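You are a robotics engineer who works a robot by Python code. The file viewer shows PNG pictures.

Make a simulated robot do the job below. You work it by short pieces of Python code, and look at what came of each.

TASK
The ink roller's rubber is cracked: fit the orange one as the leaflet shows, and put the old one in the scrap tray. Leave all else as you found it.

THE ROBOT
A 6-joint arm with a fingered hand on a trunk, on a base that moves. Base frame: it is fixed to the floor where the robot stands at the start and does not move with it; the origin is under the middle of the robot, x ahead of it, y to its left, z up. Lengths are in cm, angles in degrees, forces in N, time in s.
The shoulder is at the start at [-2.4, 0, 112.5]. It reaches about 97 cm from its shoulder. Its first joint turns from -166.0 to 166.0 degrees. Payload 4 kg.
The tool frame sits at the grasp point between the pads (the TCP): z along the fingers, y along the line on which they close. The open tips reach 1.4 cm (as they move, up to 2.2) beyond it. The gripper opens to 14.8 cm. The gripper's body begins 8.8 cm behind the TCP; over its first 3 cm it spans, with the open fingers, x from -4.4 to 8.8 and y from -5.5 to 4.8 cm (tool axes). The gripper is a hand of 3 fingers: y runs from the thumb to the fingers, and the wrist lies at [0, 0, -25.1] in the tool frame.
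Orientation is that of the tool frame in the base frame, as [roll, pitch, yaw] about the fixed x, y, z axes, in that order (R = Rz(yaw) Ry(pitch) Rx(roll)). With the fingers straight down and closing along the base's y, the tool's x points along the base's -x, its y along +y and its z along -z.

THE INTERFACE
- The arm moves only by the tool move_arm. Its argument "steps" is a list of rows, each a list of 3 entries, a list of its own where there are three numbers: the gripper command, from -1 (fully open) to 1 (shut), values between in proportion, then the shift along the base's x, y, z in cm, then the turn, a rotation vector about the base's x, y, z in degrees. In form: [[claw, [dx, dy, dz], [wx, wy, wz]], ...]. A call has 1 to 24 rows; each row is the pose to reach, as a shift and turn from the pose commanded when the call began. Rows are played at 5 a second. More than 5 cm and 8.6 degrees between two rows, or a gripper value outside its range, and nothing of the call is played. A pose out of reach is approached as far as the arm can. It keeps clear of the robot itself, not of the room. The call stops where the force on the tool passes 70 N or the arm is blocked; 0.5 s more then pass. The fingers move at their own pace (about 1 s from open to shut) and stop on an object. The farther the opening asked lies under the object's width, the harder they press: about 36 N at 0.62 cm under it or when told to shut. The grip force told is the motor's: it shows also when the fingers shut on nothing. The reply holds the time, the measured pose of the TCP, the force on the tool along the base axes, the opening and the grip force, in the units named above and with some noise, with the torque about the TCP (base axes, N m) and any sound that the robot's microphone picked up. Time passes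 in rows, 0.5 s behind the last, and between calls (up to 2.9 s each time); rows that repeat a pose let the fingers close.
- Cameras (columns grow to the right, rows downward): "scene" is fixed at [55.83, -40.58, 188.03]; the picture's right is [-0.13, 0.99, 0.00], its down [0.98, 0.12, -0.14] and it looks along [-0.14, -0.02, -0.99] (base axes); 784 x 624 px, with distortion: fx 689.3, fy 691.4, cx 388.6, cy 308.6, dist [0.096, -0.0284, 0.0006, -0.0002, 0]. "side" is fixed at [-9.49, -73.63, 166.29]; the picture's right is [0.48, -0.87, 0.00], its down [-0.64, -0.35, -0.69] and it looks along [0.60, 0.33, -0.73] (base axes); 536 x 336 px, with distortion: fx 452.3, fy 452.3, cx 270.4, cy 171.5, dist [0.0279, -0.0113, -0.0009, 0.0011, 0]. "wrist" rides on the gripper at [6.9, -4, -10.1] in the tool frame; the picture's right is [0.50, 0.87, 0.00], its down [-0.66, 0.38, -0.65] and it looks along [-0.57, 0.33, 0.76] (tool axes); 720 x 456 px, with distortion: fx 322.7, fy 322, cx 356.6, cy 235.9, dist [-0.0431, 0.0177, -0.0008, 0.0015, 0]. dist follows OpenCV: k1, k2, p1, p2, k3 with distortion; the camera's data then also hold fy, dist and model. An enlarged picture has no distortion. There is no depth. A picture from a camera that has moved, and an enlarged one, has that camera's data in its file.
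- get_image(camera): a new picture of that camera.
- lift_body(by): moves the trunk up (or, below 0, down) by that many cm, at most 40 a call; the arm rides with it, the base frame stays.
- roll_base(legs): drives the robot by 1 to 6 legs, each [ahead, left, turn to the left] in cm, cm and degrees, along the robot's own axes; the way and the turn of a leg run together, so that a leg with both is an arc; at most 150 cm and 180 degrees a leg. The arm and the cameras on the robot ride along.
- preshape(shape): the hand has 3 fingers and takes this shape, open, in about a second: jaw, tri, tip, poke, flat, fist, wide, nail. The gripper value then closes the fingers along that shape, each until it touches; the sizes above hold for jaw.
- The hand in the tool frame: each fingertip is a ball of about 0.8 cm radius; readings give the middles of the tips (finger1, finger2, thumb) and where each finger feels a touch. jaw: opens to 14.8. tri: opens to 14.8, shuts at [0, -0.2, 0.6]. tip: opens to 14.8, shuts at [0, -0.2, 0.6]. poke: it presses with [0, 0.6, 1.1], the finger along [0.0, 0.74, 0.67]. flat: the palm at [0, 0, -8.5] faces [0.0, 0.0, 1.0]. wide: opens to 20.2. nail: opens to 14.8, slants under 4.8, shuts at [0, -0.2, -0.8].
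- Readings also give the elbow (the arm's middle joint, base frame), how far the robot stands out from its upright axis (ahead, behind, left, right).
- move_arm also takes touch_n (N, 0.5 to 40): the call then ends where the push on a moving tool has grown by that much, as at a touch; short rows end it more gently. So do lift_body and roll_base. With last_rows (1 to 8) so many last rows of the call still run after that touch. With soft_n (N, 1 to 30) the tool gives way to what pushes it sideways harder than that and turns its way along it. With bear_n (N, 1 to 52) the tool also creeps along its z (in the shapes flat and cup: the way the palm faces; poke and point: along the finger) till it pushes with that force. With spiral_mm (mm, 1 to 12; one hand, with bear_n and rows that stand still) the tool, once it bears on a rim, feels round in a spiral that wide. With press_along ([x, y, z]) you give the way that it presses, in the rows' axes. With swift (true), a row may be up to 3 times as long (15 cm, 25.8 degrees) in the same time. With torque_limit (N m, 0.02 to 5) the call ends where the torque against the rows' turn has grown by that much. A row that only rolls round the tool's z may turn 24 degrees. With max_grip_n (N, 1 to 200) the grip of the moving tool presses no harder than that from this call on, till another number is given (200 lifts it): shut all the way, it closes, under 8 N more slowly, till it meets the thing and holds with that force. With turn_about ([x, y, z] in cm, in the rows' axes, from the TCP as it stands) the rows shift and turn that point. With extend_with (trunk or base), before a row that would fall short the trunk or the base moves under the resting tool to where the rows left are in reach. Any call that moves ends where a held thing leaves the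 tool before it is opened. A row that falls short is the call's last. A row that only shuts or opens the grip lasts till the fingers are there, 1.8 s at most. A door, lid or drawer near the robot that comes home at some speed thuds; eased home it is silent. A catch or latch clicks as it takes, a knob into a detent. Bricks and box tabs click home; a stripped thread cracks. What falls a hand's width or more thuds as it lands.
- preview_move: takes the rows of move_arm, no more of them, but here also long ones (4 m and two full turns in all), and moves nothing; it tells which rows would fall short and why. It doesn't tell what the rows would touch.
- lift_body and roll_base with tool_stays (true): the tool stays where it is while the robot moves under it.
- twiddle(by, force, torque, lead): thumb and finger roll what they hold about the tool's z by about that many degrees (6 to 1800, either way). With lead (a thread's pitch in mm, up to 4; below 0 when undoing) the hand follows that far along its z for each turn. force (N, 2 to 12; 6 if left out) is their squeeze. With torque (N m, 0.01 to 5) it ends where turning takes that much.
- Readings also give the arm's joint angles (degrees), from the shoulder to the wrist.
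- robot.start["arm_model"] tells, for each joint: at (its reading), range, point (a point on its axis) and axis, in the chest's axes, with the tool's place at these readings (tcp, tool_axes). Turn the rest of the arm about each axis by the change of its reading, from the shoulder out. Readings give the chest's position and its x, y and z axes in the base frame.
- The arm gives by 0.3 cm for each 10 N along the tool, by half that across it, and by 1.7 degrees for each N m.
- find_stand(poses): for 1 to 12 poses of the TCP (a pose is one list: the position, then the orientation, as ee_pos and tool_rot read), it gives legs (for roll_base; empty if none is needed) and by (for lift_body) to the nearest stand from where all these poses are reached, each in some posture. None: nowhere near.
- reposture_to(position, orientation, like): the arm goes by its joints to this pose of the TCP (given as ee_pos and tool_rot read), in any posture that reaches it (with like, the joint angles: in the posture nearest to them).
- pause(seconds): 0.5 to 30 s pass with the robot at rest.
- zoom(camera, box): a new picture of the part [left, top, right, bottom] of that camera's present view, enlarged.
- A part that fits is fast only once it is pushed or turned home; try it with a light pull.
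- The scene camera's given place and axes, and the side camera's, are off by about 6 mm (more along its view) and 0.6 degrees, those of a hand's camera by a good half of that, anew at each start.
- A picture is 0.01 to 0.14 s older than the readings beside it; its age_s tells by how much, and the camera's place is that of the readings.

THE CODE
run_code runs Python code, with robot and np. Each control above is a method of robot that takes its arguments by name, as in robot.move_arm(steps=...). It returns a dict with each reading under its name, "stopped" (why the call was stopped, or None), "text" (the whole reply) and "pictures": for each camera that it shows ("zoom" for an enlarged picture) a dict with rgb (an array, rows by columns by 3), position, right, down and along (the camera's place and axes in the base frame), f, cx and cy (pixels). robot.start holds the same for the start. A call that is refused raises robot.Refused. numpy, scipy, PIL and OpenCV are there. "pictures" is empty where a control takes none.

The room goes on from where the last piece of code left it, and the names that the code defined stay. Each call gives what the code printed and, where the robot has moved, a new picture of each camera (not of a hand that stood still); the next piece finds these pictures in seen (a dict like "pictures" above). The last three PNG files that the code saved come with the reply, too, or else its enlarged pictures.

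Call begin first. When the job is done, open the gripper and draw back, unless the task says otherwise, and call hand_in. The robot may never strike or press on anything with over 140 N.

Request:
begin()

```text
The code runs in /workdir/runs/start0.
time: 0.0
ee_pos: [23.83, -24.92, 125.18]
tool_rot: [-180.0, -0.1, -180.0]
force: [0.6, 0.6, 0.3]
ft_torque: [-0.01, -0.03, 0.02]
finger_gap: 14.78
finger_force: 0.2
shape: jaw
fingertips: [[7.04, 4.01, 0.56], [-7.02, 4.1, 0.64], [-0.01, -8.14, 0.64]]
joint angles: [50.0, -8.7, 0.0, 99.7, 5.9, 84.1, -140.3]
elbow: [1.4, 1.53, 150.06]
trunk travel left (down, up): [-27.5, 4.2]
robot x, y, heading: [-0.3, 0.21, 0.2]
stands out: [32.1, 27.8, 36.0, 34.1]
chest position: [-5.39, 0.05, 113.0]
chest axes: [[0.9912, 0.0, -0.1322], [0.0, 1.0, 0.0], [0.1322, 0.0, 0.9912]]
at 0 s; pictures: scene, wrist, side
```

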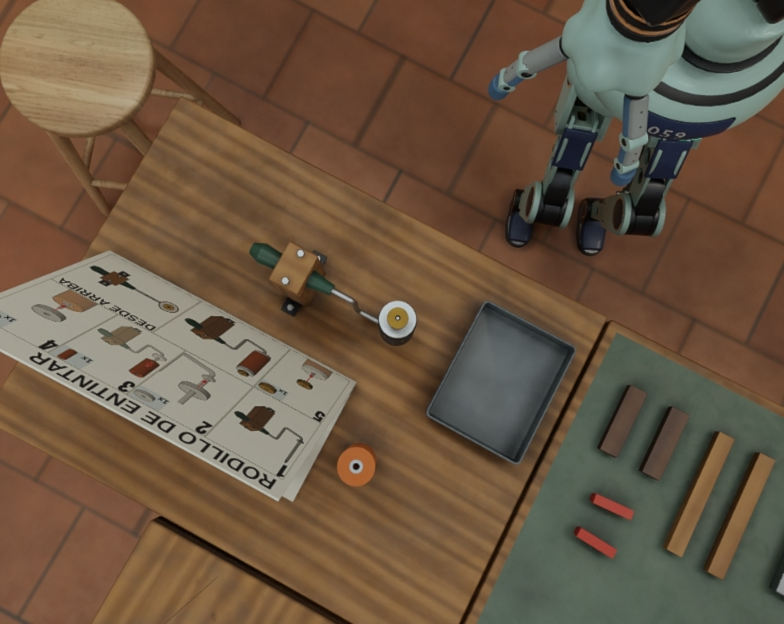

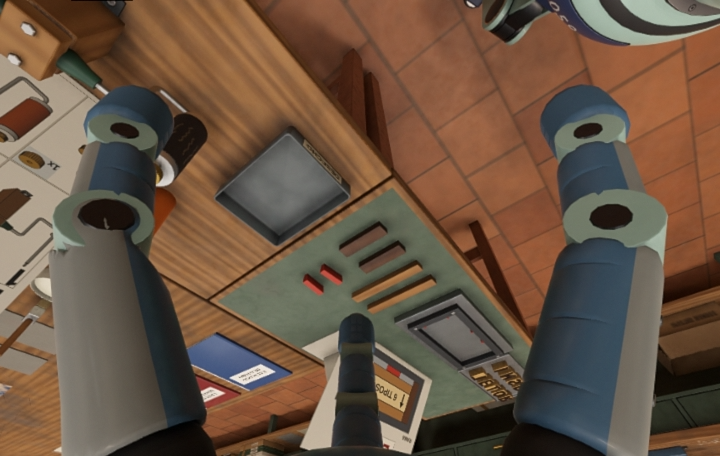

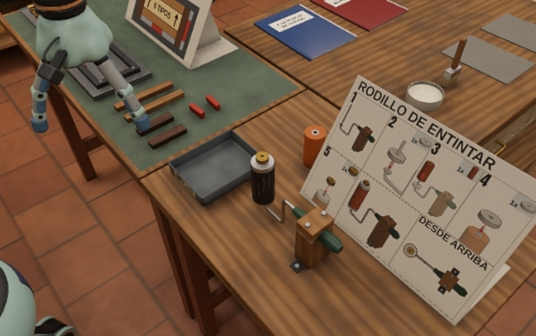

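```python
from PIL import Image
import cv2
def sv(p,name):
    Image.fromarray(p['rgb']).save(name)
r=robot.zoom(camera='side',box=[295,70,536,325]); sv(r['pictures']['zoom'],'a.png')
r=robot.zoom(camera='scene',box=[0,240,370,510]); Image.fromarray(r['pictures']['zoom']['rgb']).rotate(180).save('b.png')
r=robot.zoom(camera='side',box=[220,110,360,280]); sv(r['pictures']['zoom'],'c.png')
print(robot.start.keys()); print(robot.start['arm_model'])
print({k:(v if k!='rgb' else v.shape) for k,v in r['pictures']['zoom'].items()})
```

```text
dict_keys(['stopped', 'text', 'time', 'ee_pos', 'tool_rot', 'force', 'ft_torque', 'finger_gap', 'finger_force', 'shape', 'fingertips', 'joint angles', 'elbow', 'trunk travel left (down, up)', 'robot x, y, heading', 'stands out', 'chest position', 'chest axes', 'pictures', 'arm_model'])
{'at': [49.97, -8.71, 0.0, 99.72, 5.86, 84.11, -140.33], 'range': [[-164.0, 164.0], [-84.0, 118.0], [0.0, 0.0], [2.0, 147.0], [-164.0, 164.0], [-115.0, 115.0], [-172.0, 172.0]], 'point': [[3.0, 0.0, -16.75], [3.0, 0.0, 0.0], [1.91, 1.3, 11.1], [1.77, 1.46, 37.58], [8.92, -7.05, 41.19], [24.04, -25.05, 40.78], [24.97, -25.05, 33.84]], 'axis': [[0.0, 0.0, -1.0], [0.7657, 0.6431, 0.0], [0.0, 0.0, 0.0], [0.7657, 0.6431, 0.0], [0.643, -0.7656, -0.0175], [0.7629, 0.6384, 0.1021], [0.1326, 0.0, -0.9912]], 'slides': [False, False, False, False, False, False, False], 'tcp': [27.36, -25.05, 15.93], 'tool_axes': [[-0.9912, -0.0001, -0.1326], [-0.0001, 1.0, 0.0], [0.1326, 0.0, -0.9912]]}
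{'position': array([ -9.49, -73.63, 166.29]), 'right': array([ 0.485 , -0.8745,  0.    ]), 'down': array([-0.6355, -0.3525, -0.687 ]), 'along': array([ 0.6007,  0.3332, -0.7267]), 'f': 883.8, 'cx': 229.7, 'cy': 119.9, 'age_s': 0.092, 'rgb': (332, 536, 3)}
at 0 s; pictures: a.png, b.png, c.png
```

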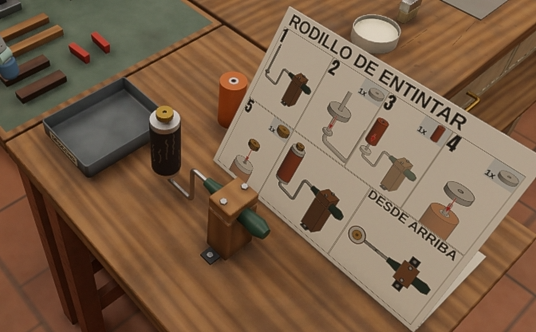

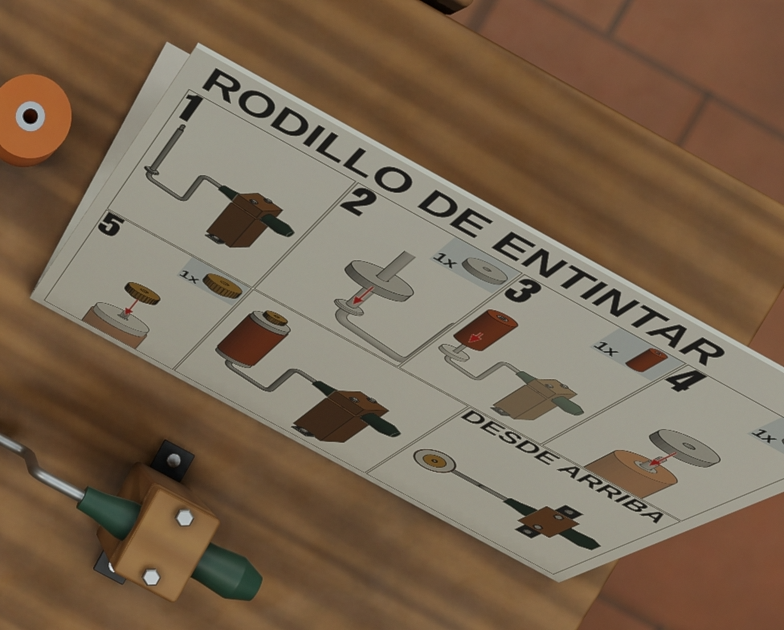

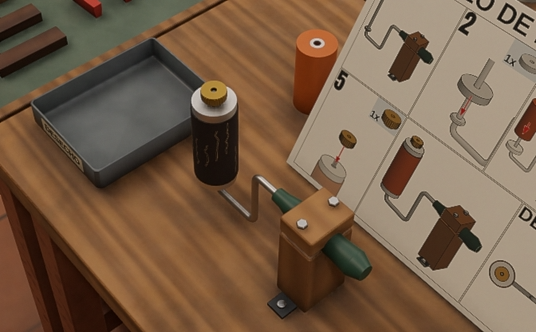

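```python
Z={}
def zm(cam,box,name=None):
    p=robot.zoom(camera=cam,box=box)['pictures']['zoom']
    if name: sv(p,name)
    return p
Z['s1']=zm('scene',[335,273,465,377],'a.png')
Z['d1']=zm('side',[220,145,310,215],'b.png')
Z['d2']=zm('side',[300,120,400,230],'c.png')
```

```text
at 0 s; pictures: a.png, b.png, c.png
```

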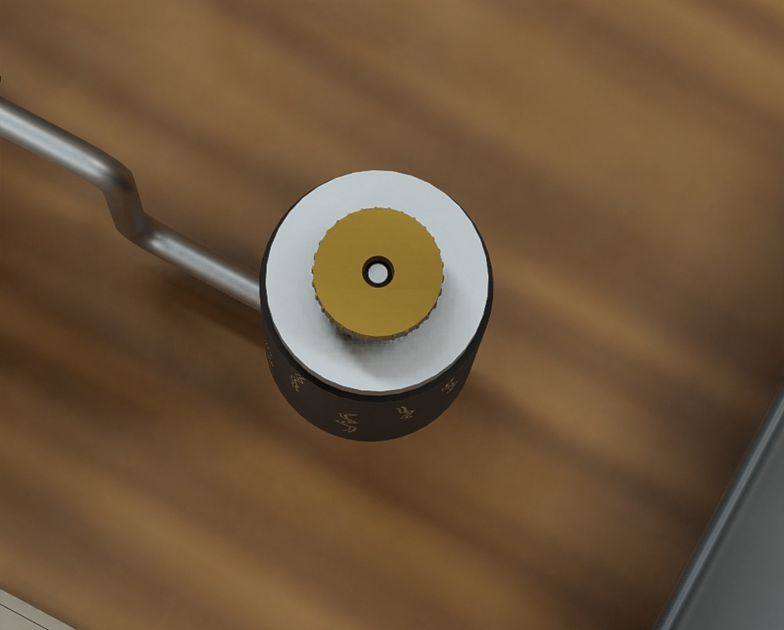

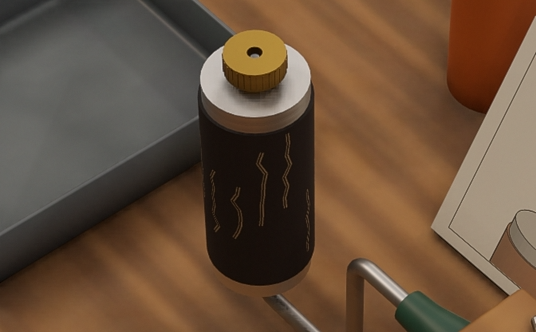

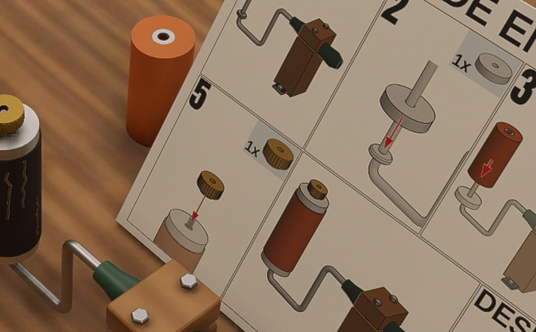

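```python
Z['s2']=zm('scene',[291,414,421,518],'a.png')
Z['d3']=zm('side',[270,115,360,175],'b.png')
p=zm('scene',[100,300,350,440]);Image.fromarray(p['rgb']).rotate(180).save('c.png')
```

```text
at 0 s; pictures: a.png, b.png, c.png
```

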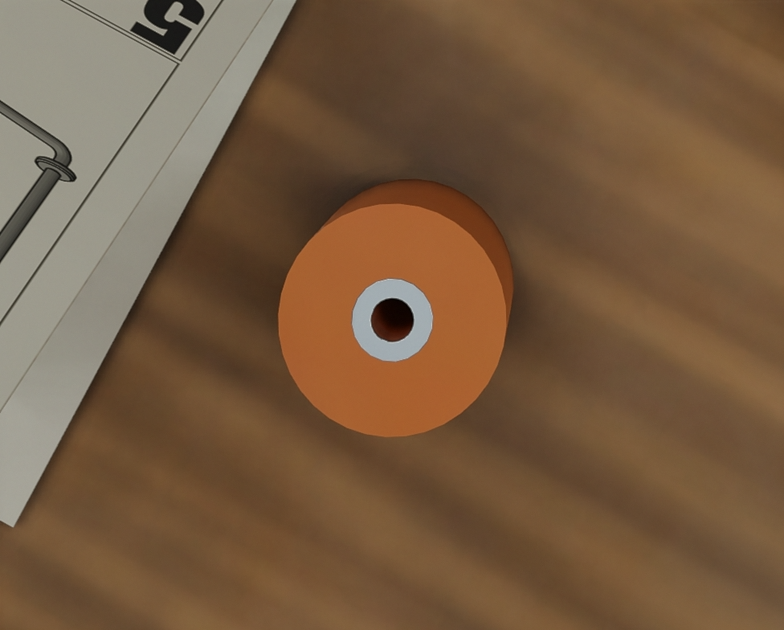

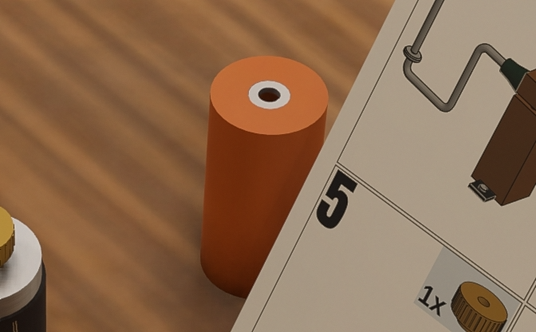

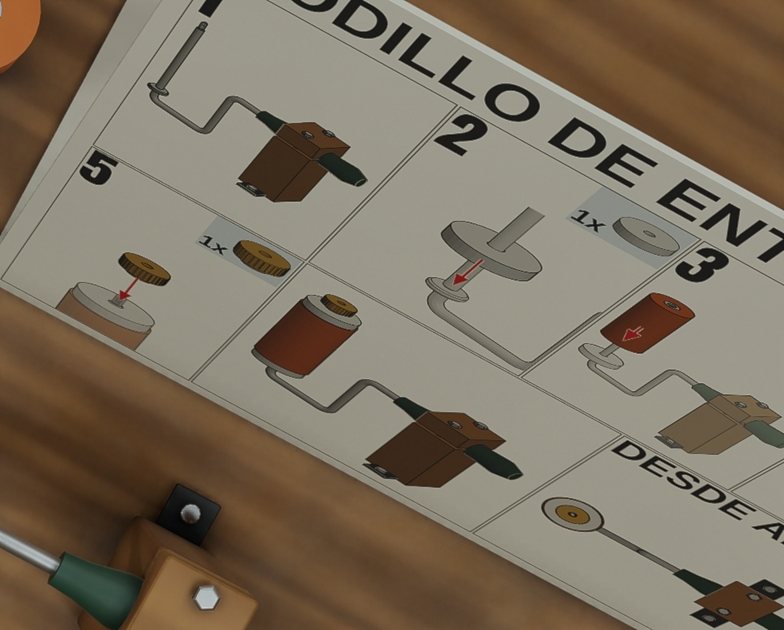

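```python
def ray(p,u,v):
    if 'dist' in p and p['dist'] is not None:
        K=np.array([[p['f'],0,p['cx']],[0,p.get('fy',p['f']),p['cy']],[0,0,1.]])
        x,y=cv2.undistortPoints(np.array([[[u,v]]],float),K,np.array(p['dist'],float))[0,0]
    else:
        x=(u-p['cx'])/p['f']; y=(v-p['cy'])/p.get('fy',p['f'])
    d=np.array(p['along'])+x*np.array(p['right'])+y*np.array(p['down'])
    return np.array(p['position'],float),d/np.linalg.norm(d)
def tri(*obs):
    A=np.zeros((3,3));b=np.zeros(3);R=[]
    for p,u,v in obs:
        o,d=ray(p,u,v);M=np.eye(3)-np.outer(d,d);A+=M;b+=M@o;R.append((o,M))
    X=np.linalg.solve(A,b)
    return X.round(2),[round(float(np.linalg.norm(M@(X-o))),2) for o,M in R]
def onz(p,u,v,z):
    o,d=ray(p,u,v);return (o+d*(z-o[2])/d[2]).round(2)
def proj(p,X):
    X=np.array(X,float)-p['position'];z=X@p['along'];x=X@p['right']/z;y=X@p['down']/z
    if 'dist' in p:
        k1,k2,p1,p2,k3=p['dist'];r2=x*x+y*y;k=1+k1*r2+k2*r2*r2
        x,y=x*k+2*p1*x*y+p2*(r2+2*x*x),y*k+p1*(r2+2*y*y)+2*p2*x*y
    return np.array([p['cx']+p['f']*x,p['cy']+p.get('fy',p['f'])*y]).round(1)
print('nut top',tri((Z['s1'],378,271),(Z['d1'],255,52)))
print('orange top',tri((Z['s2'],392.5,320),(Z['d3'],269,94.5)))
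S0=robot.start['pictures']
print({k:v for k,v in S0['scene'].items() if k!='rgb'})
print('tray corner',tri((S0['scene'],487,303),(S0['side'],203,194)))
print('table corner',tri((S0['scene'],606,321),(S0['side'],141,180)))
print('bracket',tri((S0['scene'],320,258),(S0['side'],298,266)))
print('leaflet top',tri((S0['scene'],280,501),(S0['side'],360,76)))
print('leaflet bot',tri((S0['scene'],356,382),(S0['side'],301,192)))
for k in Z: print(k,Z[k]['f'])
```

```text
nut top (array([ 44.87, -41.21, 103.84]), [0.39, 0.39])
orange top (array([ 63.77, -44.26,  96.67]), [0.47, 0.47])
{'position': array([ 55.83, -40.58, 188.03]), 'right': array([-0.1258,  0.992 ,  0.    ]), 'down': array([ 0.9818,  0.1245, -0.1435]), 'along': array([-0.1424, -0.0181, -0.9897]), 'f': 689.3, 'cx': 388.6, 'cy': 308.6, 'fy': 691.4, 'dist': array([ 0.096 , -0.0284,  0.0006, -0.0002,  0.    ]), 'model': 'radial', 'age_s': 0.089}
tray corner (array([ 39.55, -28.99,  90.93]), [0.48, 0.48])
table corner (array([ 39.18, -10.73,  86.12]), [0.4, 0.4])
bracket (array([ 35.39, -54.21,  87.23]), [0.75, 0.75])
leaflet top (array([ 66.95, -51.36, 112.4 ]), [0.64, 0.64])
leaflet bot (array([ 52.87, -46.32,  87.77]), [0.64, 0.64])
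s1 4162.4
d1 2145.0
d2 1365.8
s2 4172.6
d3 2501.1
at 0 s; pictures: none, as the robot has not moved
```

```python
for n,(u,v,z) in dict(c1=(606,321,86.5),c2=(180,100,86.5),t1=(487,303,90.5),t2=(575,347,90.5),t3=(518,463,90.5),t4=(427,414,90.5),f1=(518,246,3),f2=(590,254,3),k=(572,160,45),stool=(78,62,65)).items():
    print(n,onz(S0['scene'],u,v,z))
poses=[[45,-41,103,180,0,100],[45,-41,118,180,0,100],[64,-44,94,180,0,100],[64,-44,118,180,0,100],[48,-26,95,180,0,100],[58,-30,87,180,0,100]]
r=robot.find_stand(poses=poses); print(r)
```

```text
c1 [ 39.02 -10.48  86.5 ]
c2 [ 13.31 -78.16  86.5 ]
t1 [ 39.23 -28.52  90.5 ]
t2 [ 43.9  -15.63  90.5 ]
t3 [ 60.76 -22.03  90.5 ]
t4 [ 55.82 -35.19  90.5 ]
f1 [  7.62 -10.99   3.  ]
f2 [7.45 8.52 3.  ]
k [-1.5  -8.27 45.  ]
stool [  -0.24 -105.58   65.  ]
{'stopped': None, 'text': 'legs: [[15.0, -37.5, 0.0]]\nby: 0.0', 'legs': [[15.0, -37.5, 0.0]], 'by': 0.0, 'pictures': {}}
at 0 s; pictures: scene, wrist, side
```

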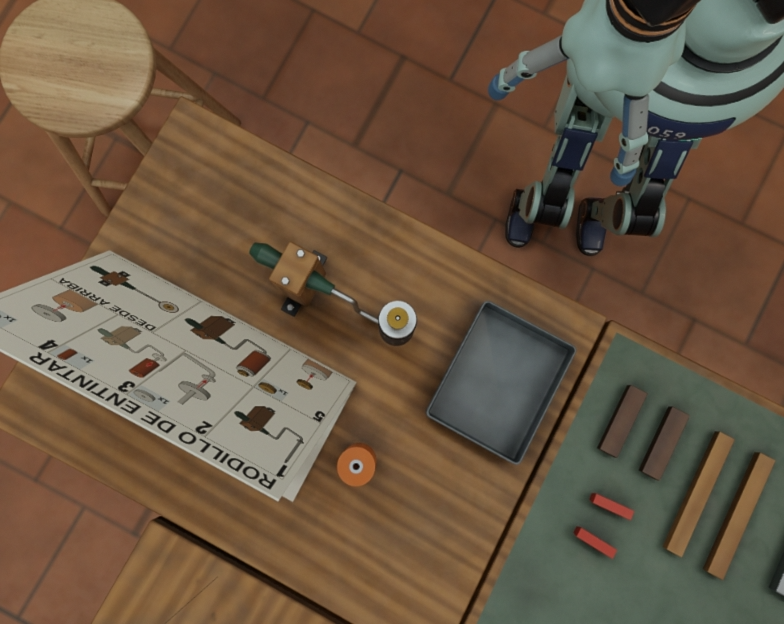

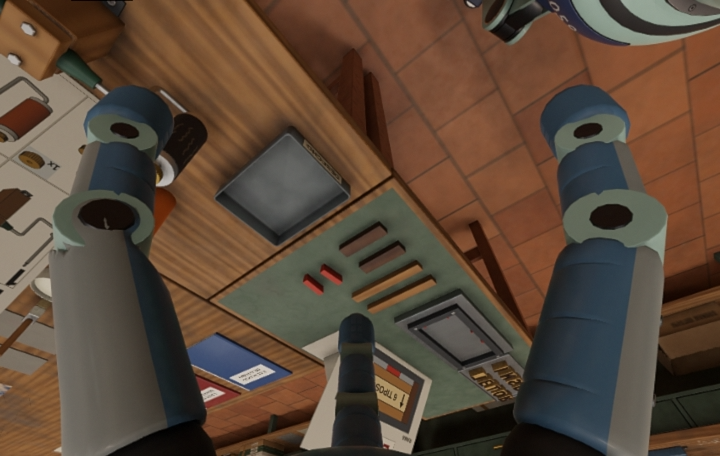

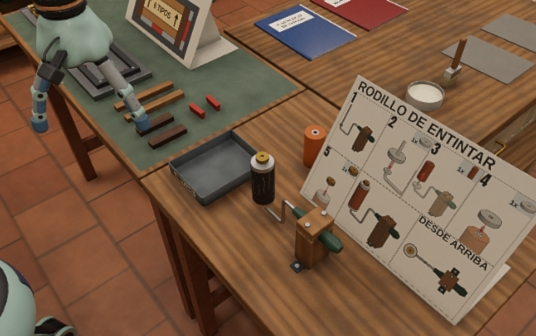

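```python
n=np.array([0.935,-0.355,0])
for uv in [(570,80),(590,108),(640,135),(680,141),(720,133),(760,112),(783,92)]:
    print(uv,[ (onz(S0['scene'],*uv,z)[:2], round(onz(S0['scene'],*uv,z)@n,1)) for z in (86.5,75)])
p=zm('scene',[484,0,784,270],'a.png')
print(robot.preview_move(steps=[[-1,[21,-16,-10],[0,0,-80]],[-1,[21,-16,-22],[0,0,-80]],[-1,[31,-9,-22],[0,0,-80]],[-1,[28,-11,-31],[0,0,-80]],[-1,[40,-19,-31],[0,0,-80]]])['text'])
```

```text
(570, 80) [(array([  2.55, -19.21]), np.float64(9.2)), (array([ -3.49, -16.79]), np.float64(2.7))]
(590, 108) [(array([  6.65, -15.75]), np.float64(11.8)), (array([  1.08, -12.94]), np.float64(5.6))]
(640, 135) [(array([10.07, -7.91]), np.float64(12.2)), (array([ 4.89, -4.21]), np.float64(6.1))]
(680, 141) [(array([10.35, -1.96]), np.float64(10.4)), (array([5.2 , 2.41]), np.float64(4.0))]
(720, 133) [(array([8.47, 3.76]), np.float64(6.6)), (array([3.11, 8.78]), np.float64(-0.2))]
(760, 112) [(array([4.58, 9.29]), np.float64(1.0)), (array([-1.23, 14.94]), np.float64(-6.5))]
(783, 92) [(array([ 1.1 , 12.38]), np.float64(-3.4)), (array([-5.1 , 18.38]), np.float64(-11.3))]
would fall short: row 5 (row 5: the arm is stretched; short by 7.6 cm and 0.0 degrees; no clear posture reaches the last pose from here; it does with the base 20.0 cm ahead and 0.0 to the left; it does with the tool turned by [-17.0, -25.0, 0.0] degrees about the base axes; with extend_with the robot looks for a place from which the rows are in reach)
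fingertips at the last pose, as now bent (base frame): [[66.6, -36.3, 93.5], [69.1, -50.3, 93.5], [55.7, -45.5, 93.5]]
at 0 s; pictures: scene, wrist, side, a.png
```

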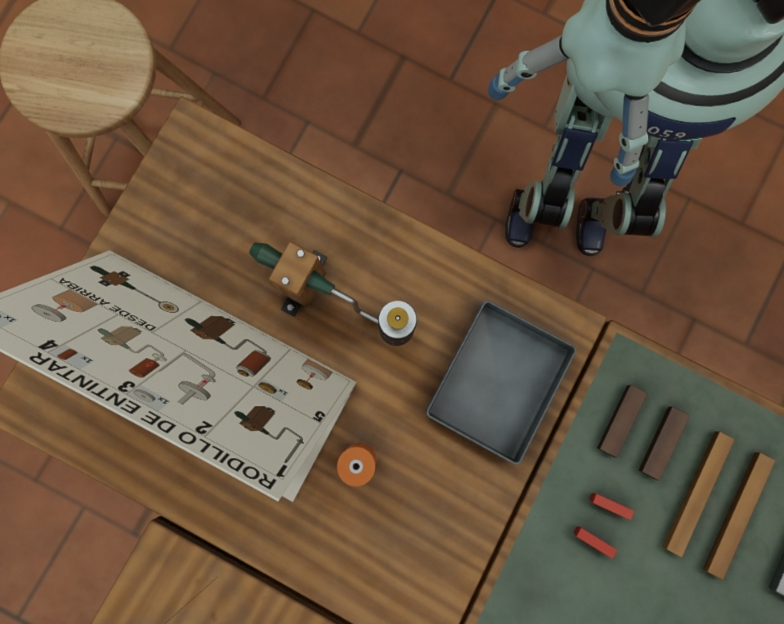

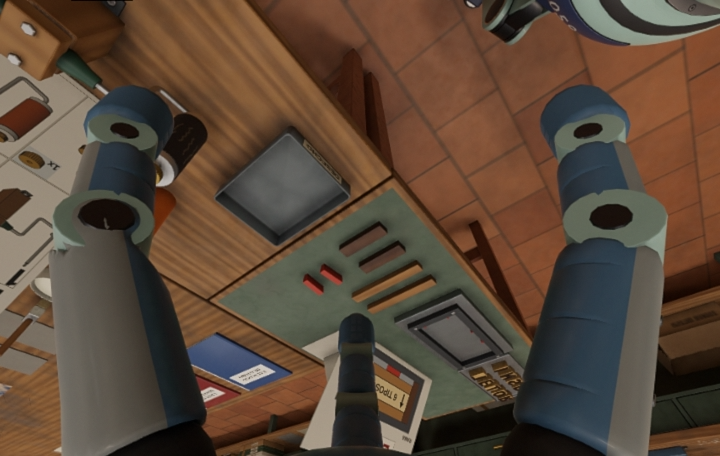

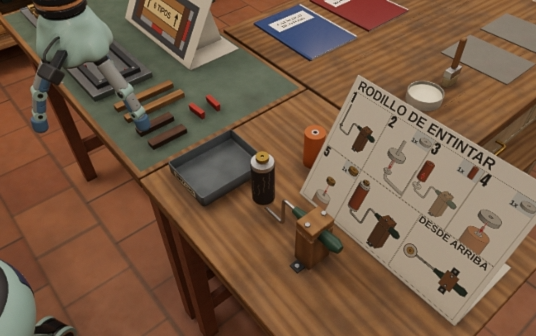

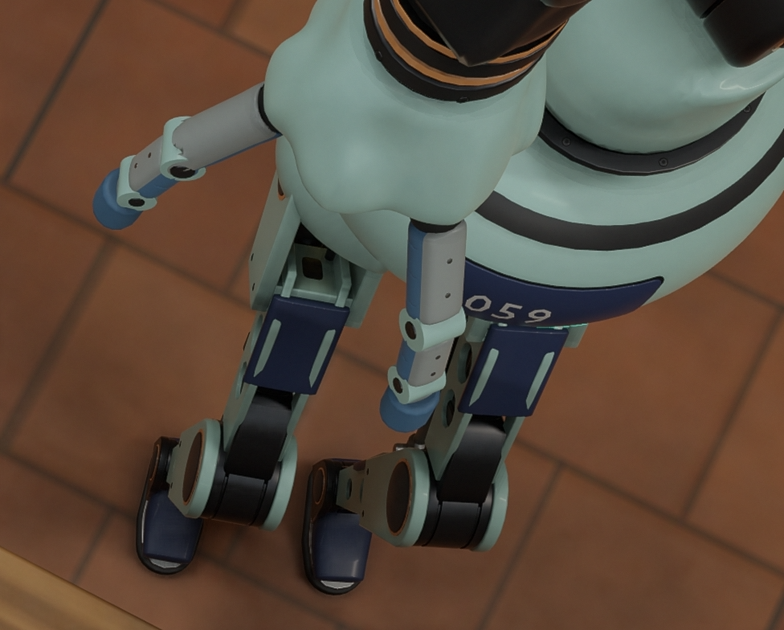

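```python
from scipy.spatial.transform import Rotation as Ro
def show(r,keys=('stopped','time','ee_pos','tool_rot','force','ft_torque','finger_gap','finger_force','fingertips')):
    print(r['text'])
r=robot.roll_base(legs=[[12.5,-13,0]]); show(r)
last=r
print(robot.preview_move(steps=[[-1,list(np.array(p)-r['ee_pos']),[0,0,-80]] for p in [[45,-41,120],[45,-41,95],[64,-44,112],[64,-44,93],[58,-30,87]]])['text'])
```

```text
time: 2.1
ee_pos: [36.28, -38.16, 125.11]
tool_rot: [-180.0, -0.1, 179.9]
force: [0.2, -0.4, -1.4]
ft_torque: [-0.02, -0.03, 0.0]
finger_gap: 14.78
finger_force: 0.1
shape: jaw
fingertips: [[7.04, 4.01, 0.56], [-7.02, 4.1, 0.64], [-0.01, -8.14, 0.64]]
joint angles: [50.0, -8.7, 0.0, 99.7, 5.9, 84.1, -140.3]
elbow: [13.73, -11.64, 149.81]
trunk travel left (down, up): [-27.5, 4.2]
robot x, y, heading: [12.44, -12.84, -0.1]
stands out: [32.1, 27.8, 36.0, 34.2]
chest position: [6.9, -12.96, 112.96]
chest axes: [[0.9912, -0.0014, -0.1325], [0.0014, 1.0, 0.0001], [0.1325, -0.0003, 0.9912]]
every row is in reach
fingertips at the last pose, as now bent (base frame): [[60.7, -22.2, 86.4], [63.1, -36.2, 86.4], [49.8, -31.3, 86.4]]
at 2 s; pictures: scene, wrist, side
```

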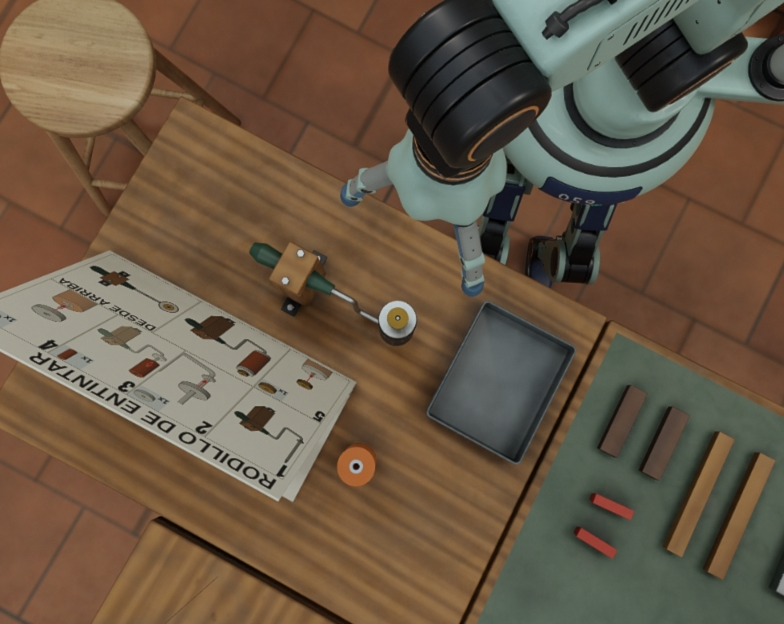

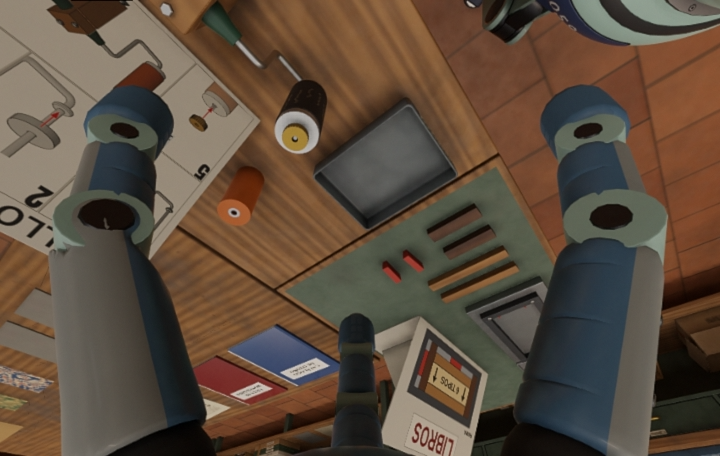

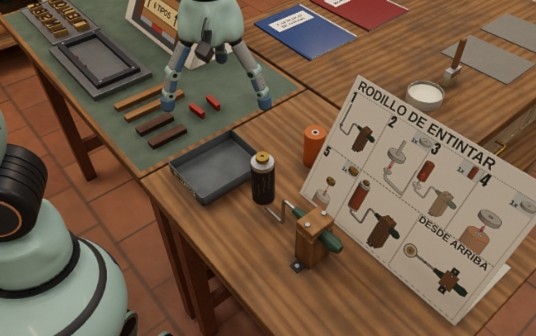

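```python
def Rof(rpy): return Ro.from_euler('xyz',rpy,degrees=True)
def RY(yaw): return Rof([180,0,yaw])
G={'claw':-1,'last':last}
def brief(r):
    print('t',r['time'],'stop',r['stopped'],'pos',r['ee_pos'],'rot',r['tool_rot'],'F',r['force'],'T',r['ft_torque'],'gap',r['finger_gap'],'gf',r['finger_force'])
    known=('time','ee_pos','tool_rot','force:','ft_torque','finger_gap','finger_force','shape','joint angles','elbow','trunk travel','robot x','stands out','chest')
    for l in r['text'].split('\n'):
        if not l.startswith(known): print('   ',l)
def mv(steps,quiet=False,**kw):
    steps=[[float(c),[float(x) for x in d],[float(x) for x in w]] for c,d,w in steps]
    r=robot.move_arm(steps=steps,**kw); G['last']=r; G['claw']=steps[-1][0]
    if not quiet: brief(r)
    return r
def goto(pos=None,yaw=None,claw=None,step=3.0,astep=7.5,hold=1,R=None,quiet=False,**kw):
    for it in range(5):
        l=G['last'];p0=np.array(l['ee_pos']);R0=Rof(l['tool_rot'])
        d=np.zeros(3) if pos is None else np.array(pos,float)-p0
        Rt=R if R is not None else (None if yaw is None else RY(yaw))
        w=np.zeros(3) if Rt is None else (Rt*R0.inv()).as_rotvec(degrees=True)
        c=G['claw'] if claw is None else claw
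        N=max(1,int(np.ceil(max(np.linalg.norm(d)/step,np.linalg.norm(w)/astep))))
        m=min(N,24-hold)
        rows=[[c,d*(i+1)/N,w*(i+1)/N] for i in range(m)]
        if m==N: rows+=[rows[-1]]*hold
        r=mv(rows,quiet=quiet and True,**kw)
        if m==N or r['stopped']: return r
    return r
def rel(d,w=(0,0,0),claw=None,step=3.0,hold=1,**kw):
    d=np.array(d,float);w=np.array(w,float);c=G['claw'] if claw is None else claw
    N=max(1,int(np.ceil(max(np.linalg.norm(d)/step,np.linalg.norm(w)/7.5)-1e-6)))
    rows=[[c,d*(i+1)/N,w*(i+1)/N] for i in range(N)]; rows+=[rows[-1]]*hold
    return mv(rows,**kw)
def zat(cam,X,half,name=None):
    p=robot.get_image(camera=cam)['pictures'][cam]
    u,v=proj(p,X);H,W=p['rgb'].shape[:2];hw=half*W/H
    u=min(max(u,hw),W-hw);v=min(max(v,half),H-half)
    q=zm(cam,[int(u-hw),int(v-half),int(u+hw),int(v+half)],name)
    q['ee']=np.array(G['last']['ee_pos']);q['rot']=np.array(G['last']['tool_rot'])
    return q
def mont(ps,name,cols=2):
    ims=[p['rgb'] if isinstance(p,dict) else p for p in ps]
    h=max(i.shape[0] for i in ims);w=max(i.shape[1] for i in ims)
    rows=(len(ims)+cols-1)//cols
    M=np.zeros((rows*h,cols*w,3),np.uint8)
    for k,i in enumerate(ims): M[k//cols*h:k//cols*h+i.shape[0],k%cols*w:k%cols*w+i.shape[1]]=i
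    Image.fromarray(M).save(name)
NUT=np.array([44.87,-41.21,103.84])
C=[]
for pos,yaw in [([45,-41,118],180),([45,-41,109],180),([45,-41,109],120),([45,-41,109],60),([45,-41,109],0),([45,-41,118],60)]:
    goto(pos,yaw); C.append(zat('wrist',NUT,55))
mont(C,'a.png')
```

```text
t 3.5 stop None pos [45.03, -41.02, 117.99] rot [-180.0, -0.2, 179.9] F [0.0, 0.2, 0.0] T [-0.01, 0.01, -0.02] gap 14.78 gf 0.0
    fingertips: [[7.04, 4.01, 0.56], [-7.02, 4.1, 0.64], [-0.01, -8.14, 0.64]]
    joints allow a turn about the tool's z of: [300.0, -30.0]
t 4.5 stop None pos [44.95, -40.67, 109.25] rot [-180.0, -0.1, 179.9] F [-1.1, 0.7, 0.6] T [-0.01, -0.01, -0.01] gap 14.78 gf 0.0
    fingertips: [[7.04, 4.01, 0.56], [-7.02, 4.1, 0.64], [-0.01, -8.14, 0.64]]
    joints allow a turn about the tool's z of: [300.0, -30.0]
t 6.5 stop None pos [44.75, -41.21, 108.73] rot [179.9, 0.5, 120.1] F [-0.4, -0.2, 0.5] T [-0.01, -0.01, 0.03] gap 14.78 gf 0.2
    fingertips: [[7.04, 4.01, 0.56], [-7.02, 4.1, 0.64], [-0.01, -8.14, 0.64]]
    joints allow a turn about the tool's z of: [240.0, -90.0]
t 8.7 stop None pos [45.15, -41.02, 108.96] rot [-179.8, -0.1, 60.1] F [0.7, -0.1, 0.2] T [0.01, 0.05, 0.01] gap 14.78 gf 0.0
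    fingertips: [[7.04, 4.01, 0.56], [-7.02, 4.1, 0.64], [-0.01, -8.14, 0.64]]
    joints allow a turn about the tool's z of: [180.0, -150.0]
t 11.0 stop None pos [45.04, -40.86, 109.11] rot [-179.8, 0.2, -0.1] F [-0.4, 0.2, -0.5] T [0.01, -0.01, -0.05] gap 14.78 gf 0.1
    fingertips: [[7.04, 4.01, 0.56], [-7.02, 4.1, 0.64], [-0.01, -8.14, 0.64]]
    joints allow a turn about the tool's z of: [120.0, -210.0]
t 13.3 stop None pos [44.94, -41.21, 117.95] rot [179.6, -0.2, 60.3] F [0.0, 0.4, 0.0] T [0.03, 0.02, 0.0] gap 14.78 gf 0.0
    fingertips: [[7.04, 4.01, 0.56], [-7.02, 4.1, 0.64], [-0.01, -8.14, 0.64]]
    joints allow a turn about the tool's z of: [180.0, -150.0]
at 13 s; pictures: scene, wrist, side, a.png
```

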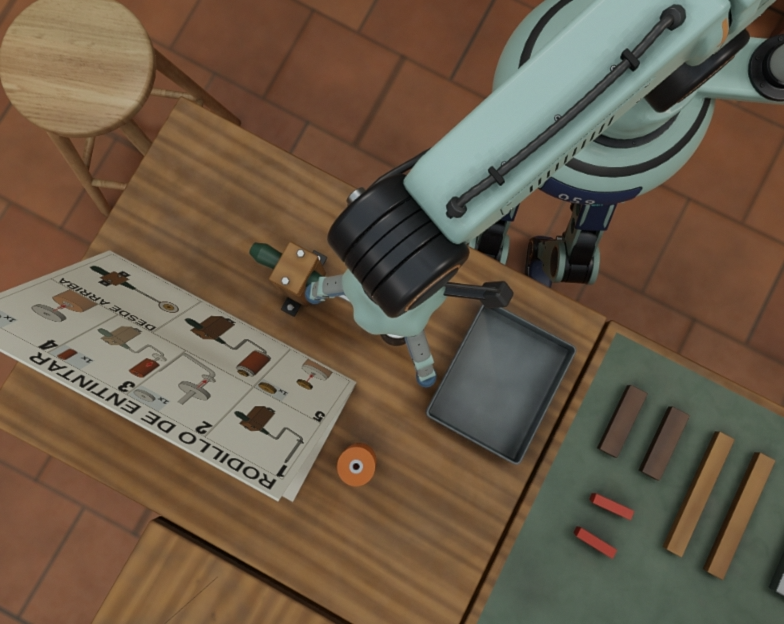

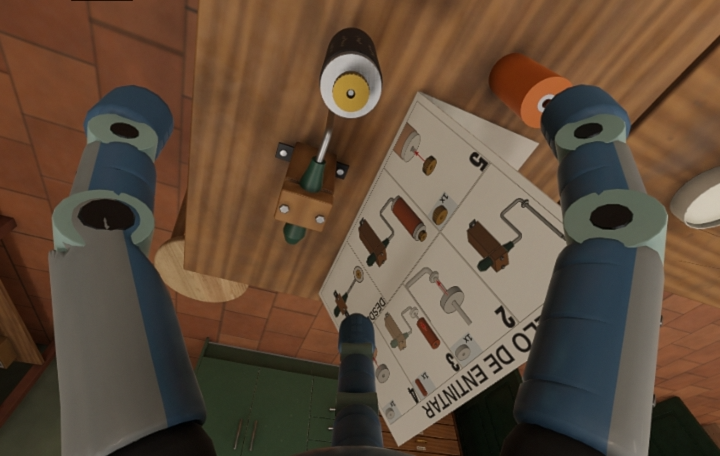

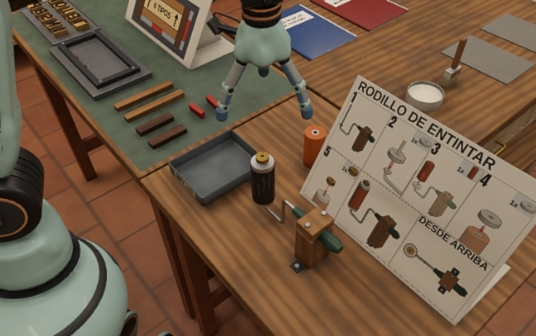

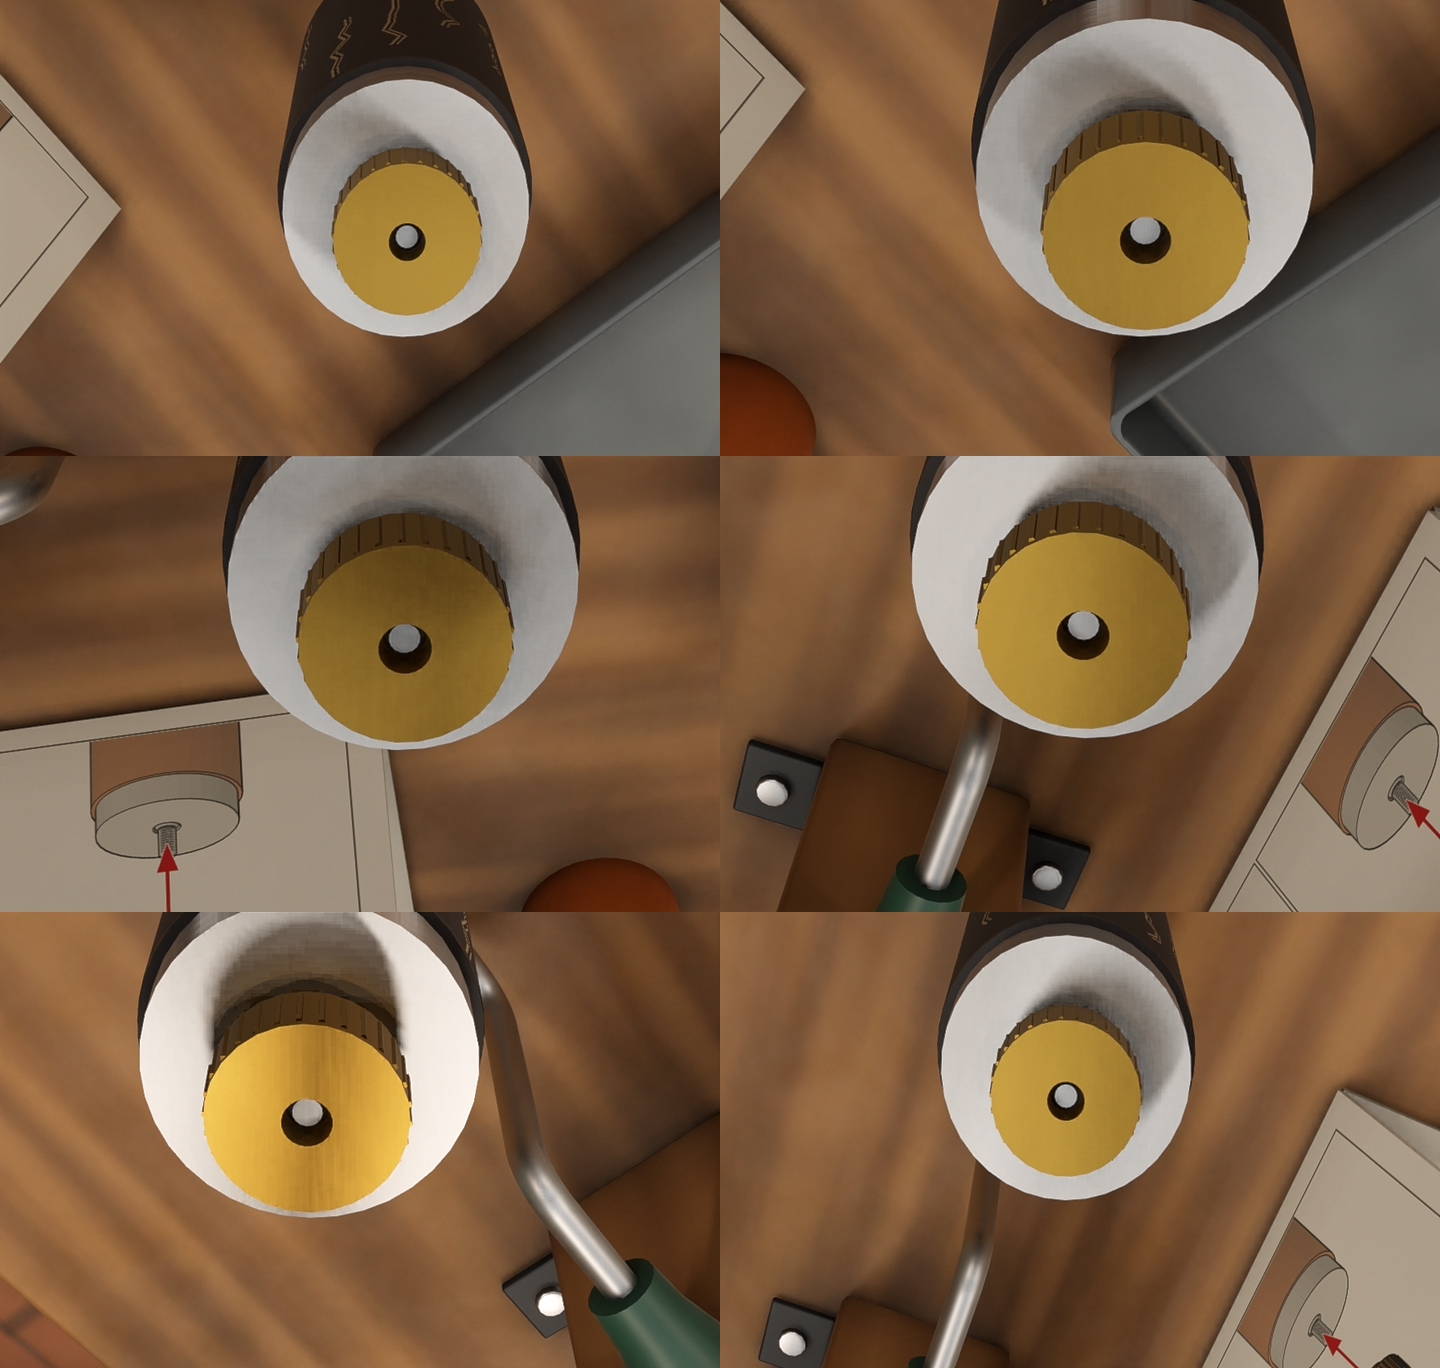

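```python
for i in range(10):
    r=robot.pause(seconds=0.5); G['last']=r
    print(r['time'],r['ee_pos'],r['tool_rot'],r['robot x, y, heading'],r['chest position'],r['force'])
uv=[(407,242),(425.5,240),(405,193),(363,180),(307,211),(346,189)]
print(tri(*[(p,*q) for p,q in zip(C,uv)]))
for p,q in zip(C,uv): print(p['position'],p['ee'],p['rot'],onz(p,*q,103.5),p['f'],p['age_s'])
```

```text
13.8 [44.94, -41.2, 117.94] [179.7, -0.3, 60.0] [12.46, -12.86, -0.1] [6.89, -12.97, 112.96] [0.5, 0.4, -0.2]
14.3 [44.94, -41.2, 117.93] [179.7, -0.3, 60.0] [12.46, -12.86, -0.1] [6.89, -12.97, 112.96] [0.6, 0.9, 1.2]
14.8 [44.94, -41.2, 117.94] [179.7, -0.3, 60.0] [12.46, -12.86, -0.1] [6.89, -12.97, 112.96] [-0.1, -0.4, -0.4]
15.3 [44.94, -41.2, 117.94] [179.7, -0.3, 60.0] [12.46, -12.86, -0.1] [6.89, -12.97, 112.96] [0.0, 0.2, -0.1]
15.9 [44.94, -41.2, 117.94] [179.7, -0.3, 60.0] [12.46, -12.86, -0.1] [6.89, -12.97, 112.96] [0.8, 0.6, -0.2]
16.4 [44.94, -41.2, 117.93] [179.7, -0.3, 60.0] [12.46, -12.86, -0.1] [6.89, -12.97, 112.96] [0.3, -0.4, 0.3]
16.9 [44.94, -41.2, 117.94] [179.7, -0.3, 60.0] [12.46, -12.86, -0.1] [6.89, -12.97, 112.96] [-0.1, 0.0, 0.3]
17.4 [44.94, -41.2, 117.93] [179.7, -0.3, 60.0] [12.46, -12.86, -0.1] [6.89, -12.97, 112.96] [0.0, -0.3, 0.5]
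17.9 [44.94, -41.2, 117.94] [179.7, -0.3, 60.0] [12.46, -12.86, -0.1] [6.89, -12.97, 112.96] [0.5, 0.1, 0.2]
18.4 [44.94, -41.2, 117.93] [179.7, -0.3, 60.0] [12.46, -12.86, -0.1] [6.89, -12.97, 112.96] [-1.1, -1.8, -0.4]
(array([ 44.69, -40.47, 103.76]), [0.06, 0.08, 0.05, 0.2, 0.03, 0.13])
[ 38.08 -44.82 127.91] [ 45.03 -41.02 117.99] [-180.    -0.2  179.9] [ 44.73 -40.37 103.5 ] 1304.0 0.045
[ 37.86 -44.59 119.3 ] [ 44.95 -40.67 109.25] [-1.800e+02 -1.000e-01  1.799e+02] [ 44.73 -40.37 103.5 ] 1318.9 0.026
[ 37.91 -37.19 118.81] [ 44.75 -41.21 108.73] [179.9   0.5 120.1] [ 44.84 -40.57 103.5 ] 1320.9 0.022
[ 45.37 -33.13 119.02] [ 45.15 -41.02 108.96] [-1.798e+02 -1.000e-01  6.010e+01] [ 44.88 -40.65 103.5 ] 1320.9 0.05
[ 51.94 -36.96 119.08] [ 45.04 -40.86 109.11] [-1.798e+02  2.000e-01 -1.000e-01] [ 44.6  -40.54 103.5 ] 1322.9 0.044
[ 44.79 -33.08 128.  ] [ 44.94 -41.21 117.95] [179.6  -0.2  60.3] [ 44.57 -40.53 103.5 ] 1305.9 0.039
at 18 s; pictures: scene, wrist, side
```

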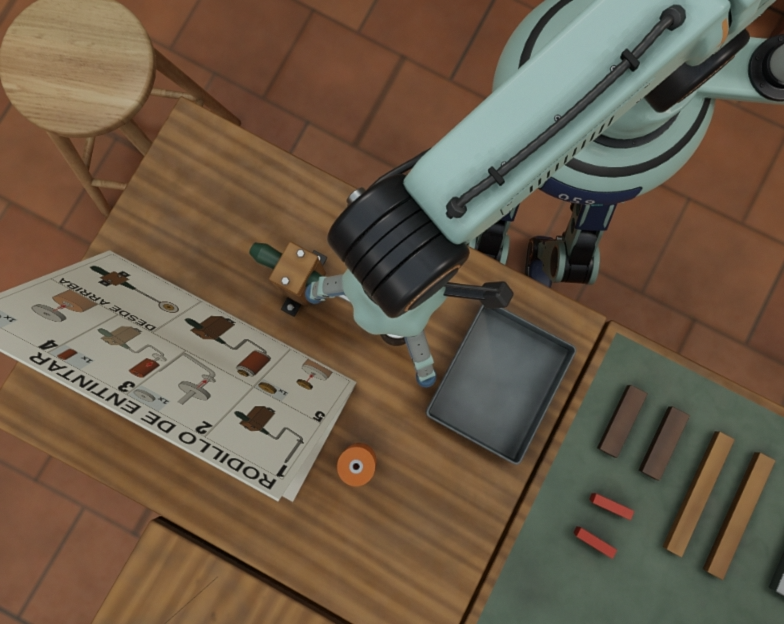

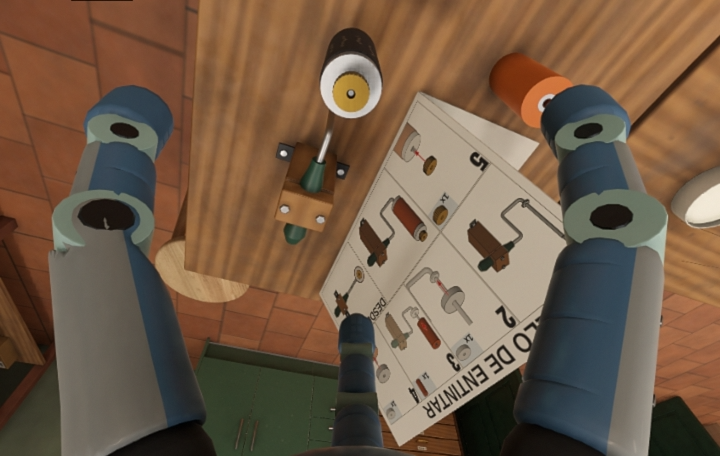

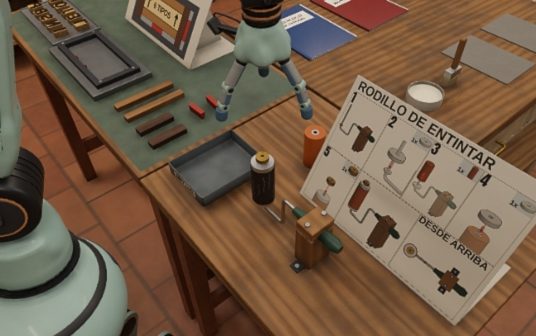

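```python
NUT=np.array([44.69,-40.47,103.76]); ORG=np.array([63.6,-43.6,96.5])
def settle(pos,yaw,claw=None,n=2,tol=0.06):
    for i in range(n):
        l=G['last']
        if np.linalg.norm(np.array(l['ee_pos'])-pos)<tol and (RY(yaw)*Rof(l['tool_rot']).inv()).magnitude()<0.006: break
        r=goto(pos,yaw,claw,quiet=True,hold=2)
    return G['last']
V=[]
for pos,yaw in [([45,-35,116],60),([49,-39,110],30),([44.7,-40.5,106.5],30),([44.7,-40.5,106.5],100),([44.7,-40.5,106.5],170),([52,-36,112],170),([56,-36,114],100),([60,-38,117],130),([60,-38,117],40)]:
    goto(pos,yaw,hold=2,quiet=True); G['last']=robot.pause(seconds=0.5)
    print(pos,G['last']['ee_pos'],G['last']['tool_rot'])
    full=robot.get_image(camera='wrist')['pictures']['wrist']
    v={'full':full,'ee':np.array(G['last']['ee_pos']),'rot':np.array(G['last']['tool_rot'])}
    for k,X in (('nut',NUT),('org',ORG)):
        u,w=proj(full,X)
        if 20<u<700 and 20<w<436 and (X-full['position'])@full['along']>0: v[k]=zat('wrist',X,55)
    V.append(v)
mont([cv2.resize(v[k]['rgb'],(360,228)) if k in v else np.zeros((228,360,3),np.uint8) for v in V for k in ('nut','org')],'a.png',4)
```

```text
[45, -35, 116] [45.15, -35.1, 115.89] [180.0, 0.2, 60.0]
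[49, -39, 110] [48.84, -38.76, 110.1] [179.9, 0.2, 30.1]
[44.7, -40.5, 106.5] [44.74, -40.68, 106.72] [-179.9, -0.5, 30.1]
[44.7, -40.5, 106.5] [44.7, -40.33, 106.35] [180.0, 0.0, 99.8]
[44.7, -40.5, 106.5] [44.78, -40.51, 106.59] [180.0, 0.0, 170.1]
[52, -36, 112] [51.99, -36.32, 111.83] [180.0, 0.4, 170.0]
[56, -36, 114] [56.07, -35.69, 114.05] [-180.0, -0.2, 100.0]
[60, -38, 117] [59.88, -38.03, 116.99] [-179.9, 0.1, 130.0]
[60, -38, 117] [59.94, -37.98, 117.05] [179.8, 0.1, 40.2]
at 40 s; pictures: scene, wrist, side, a.png
```

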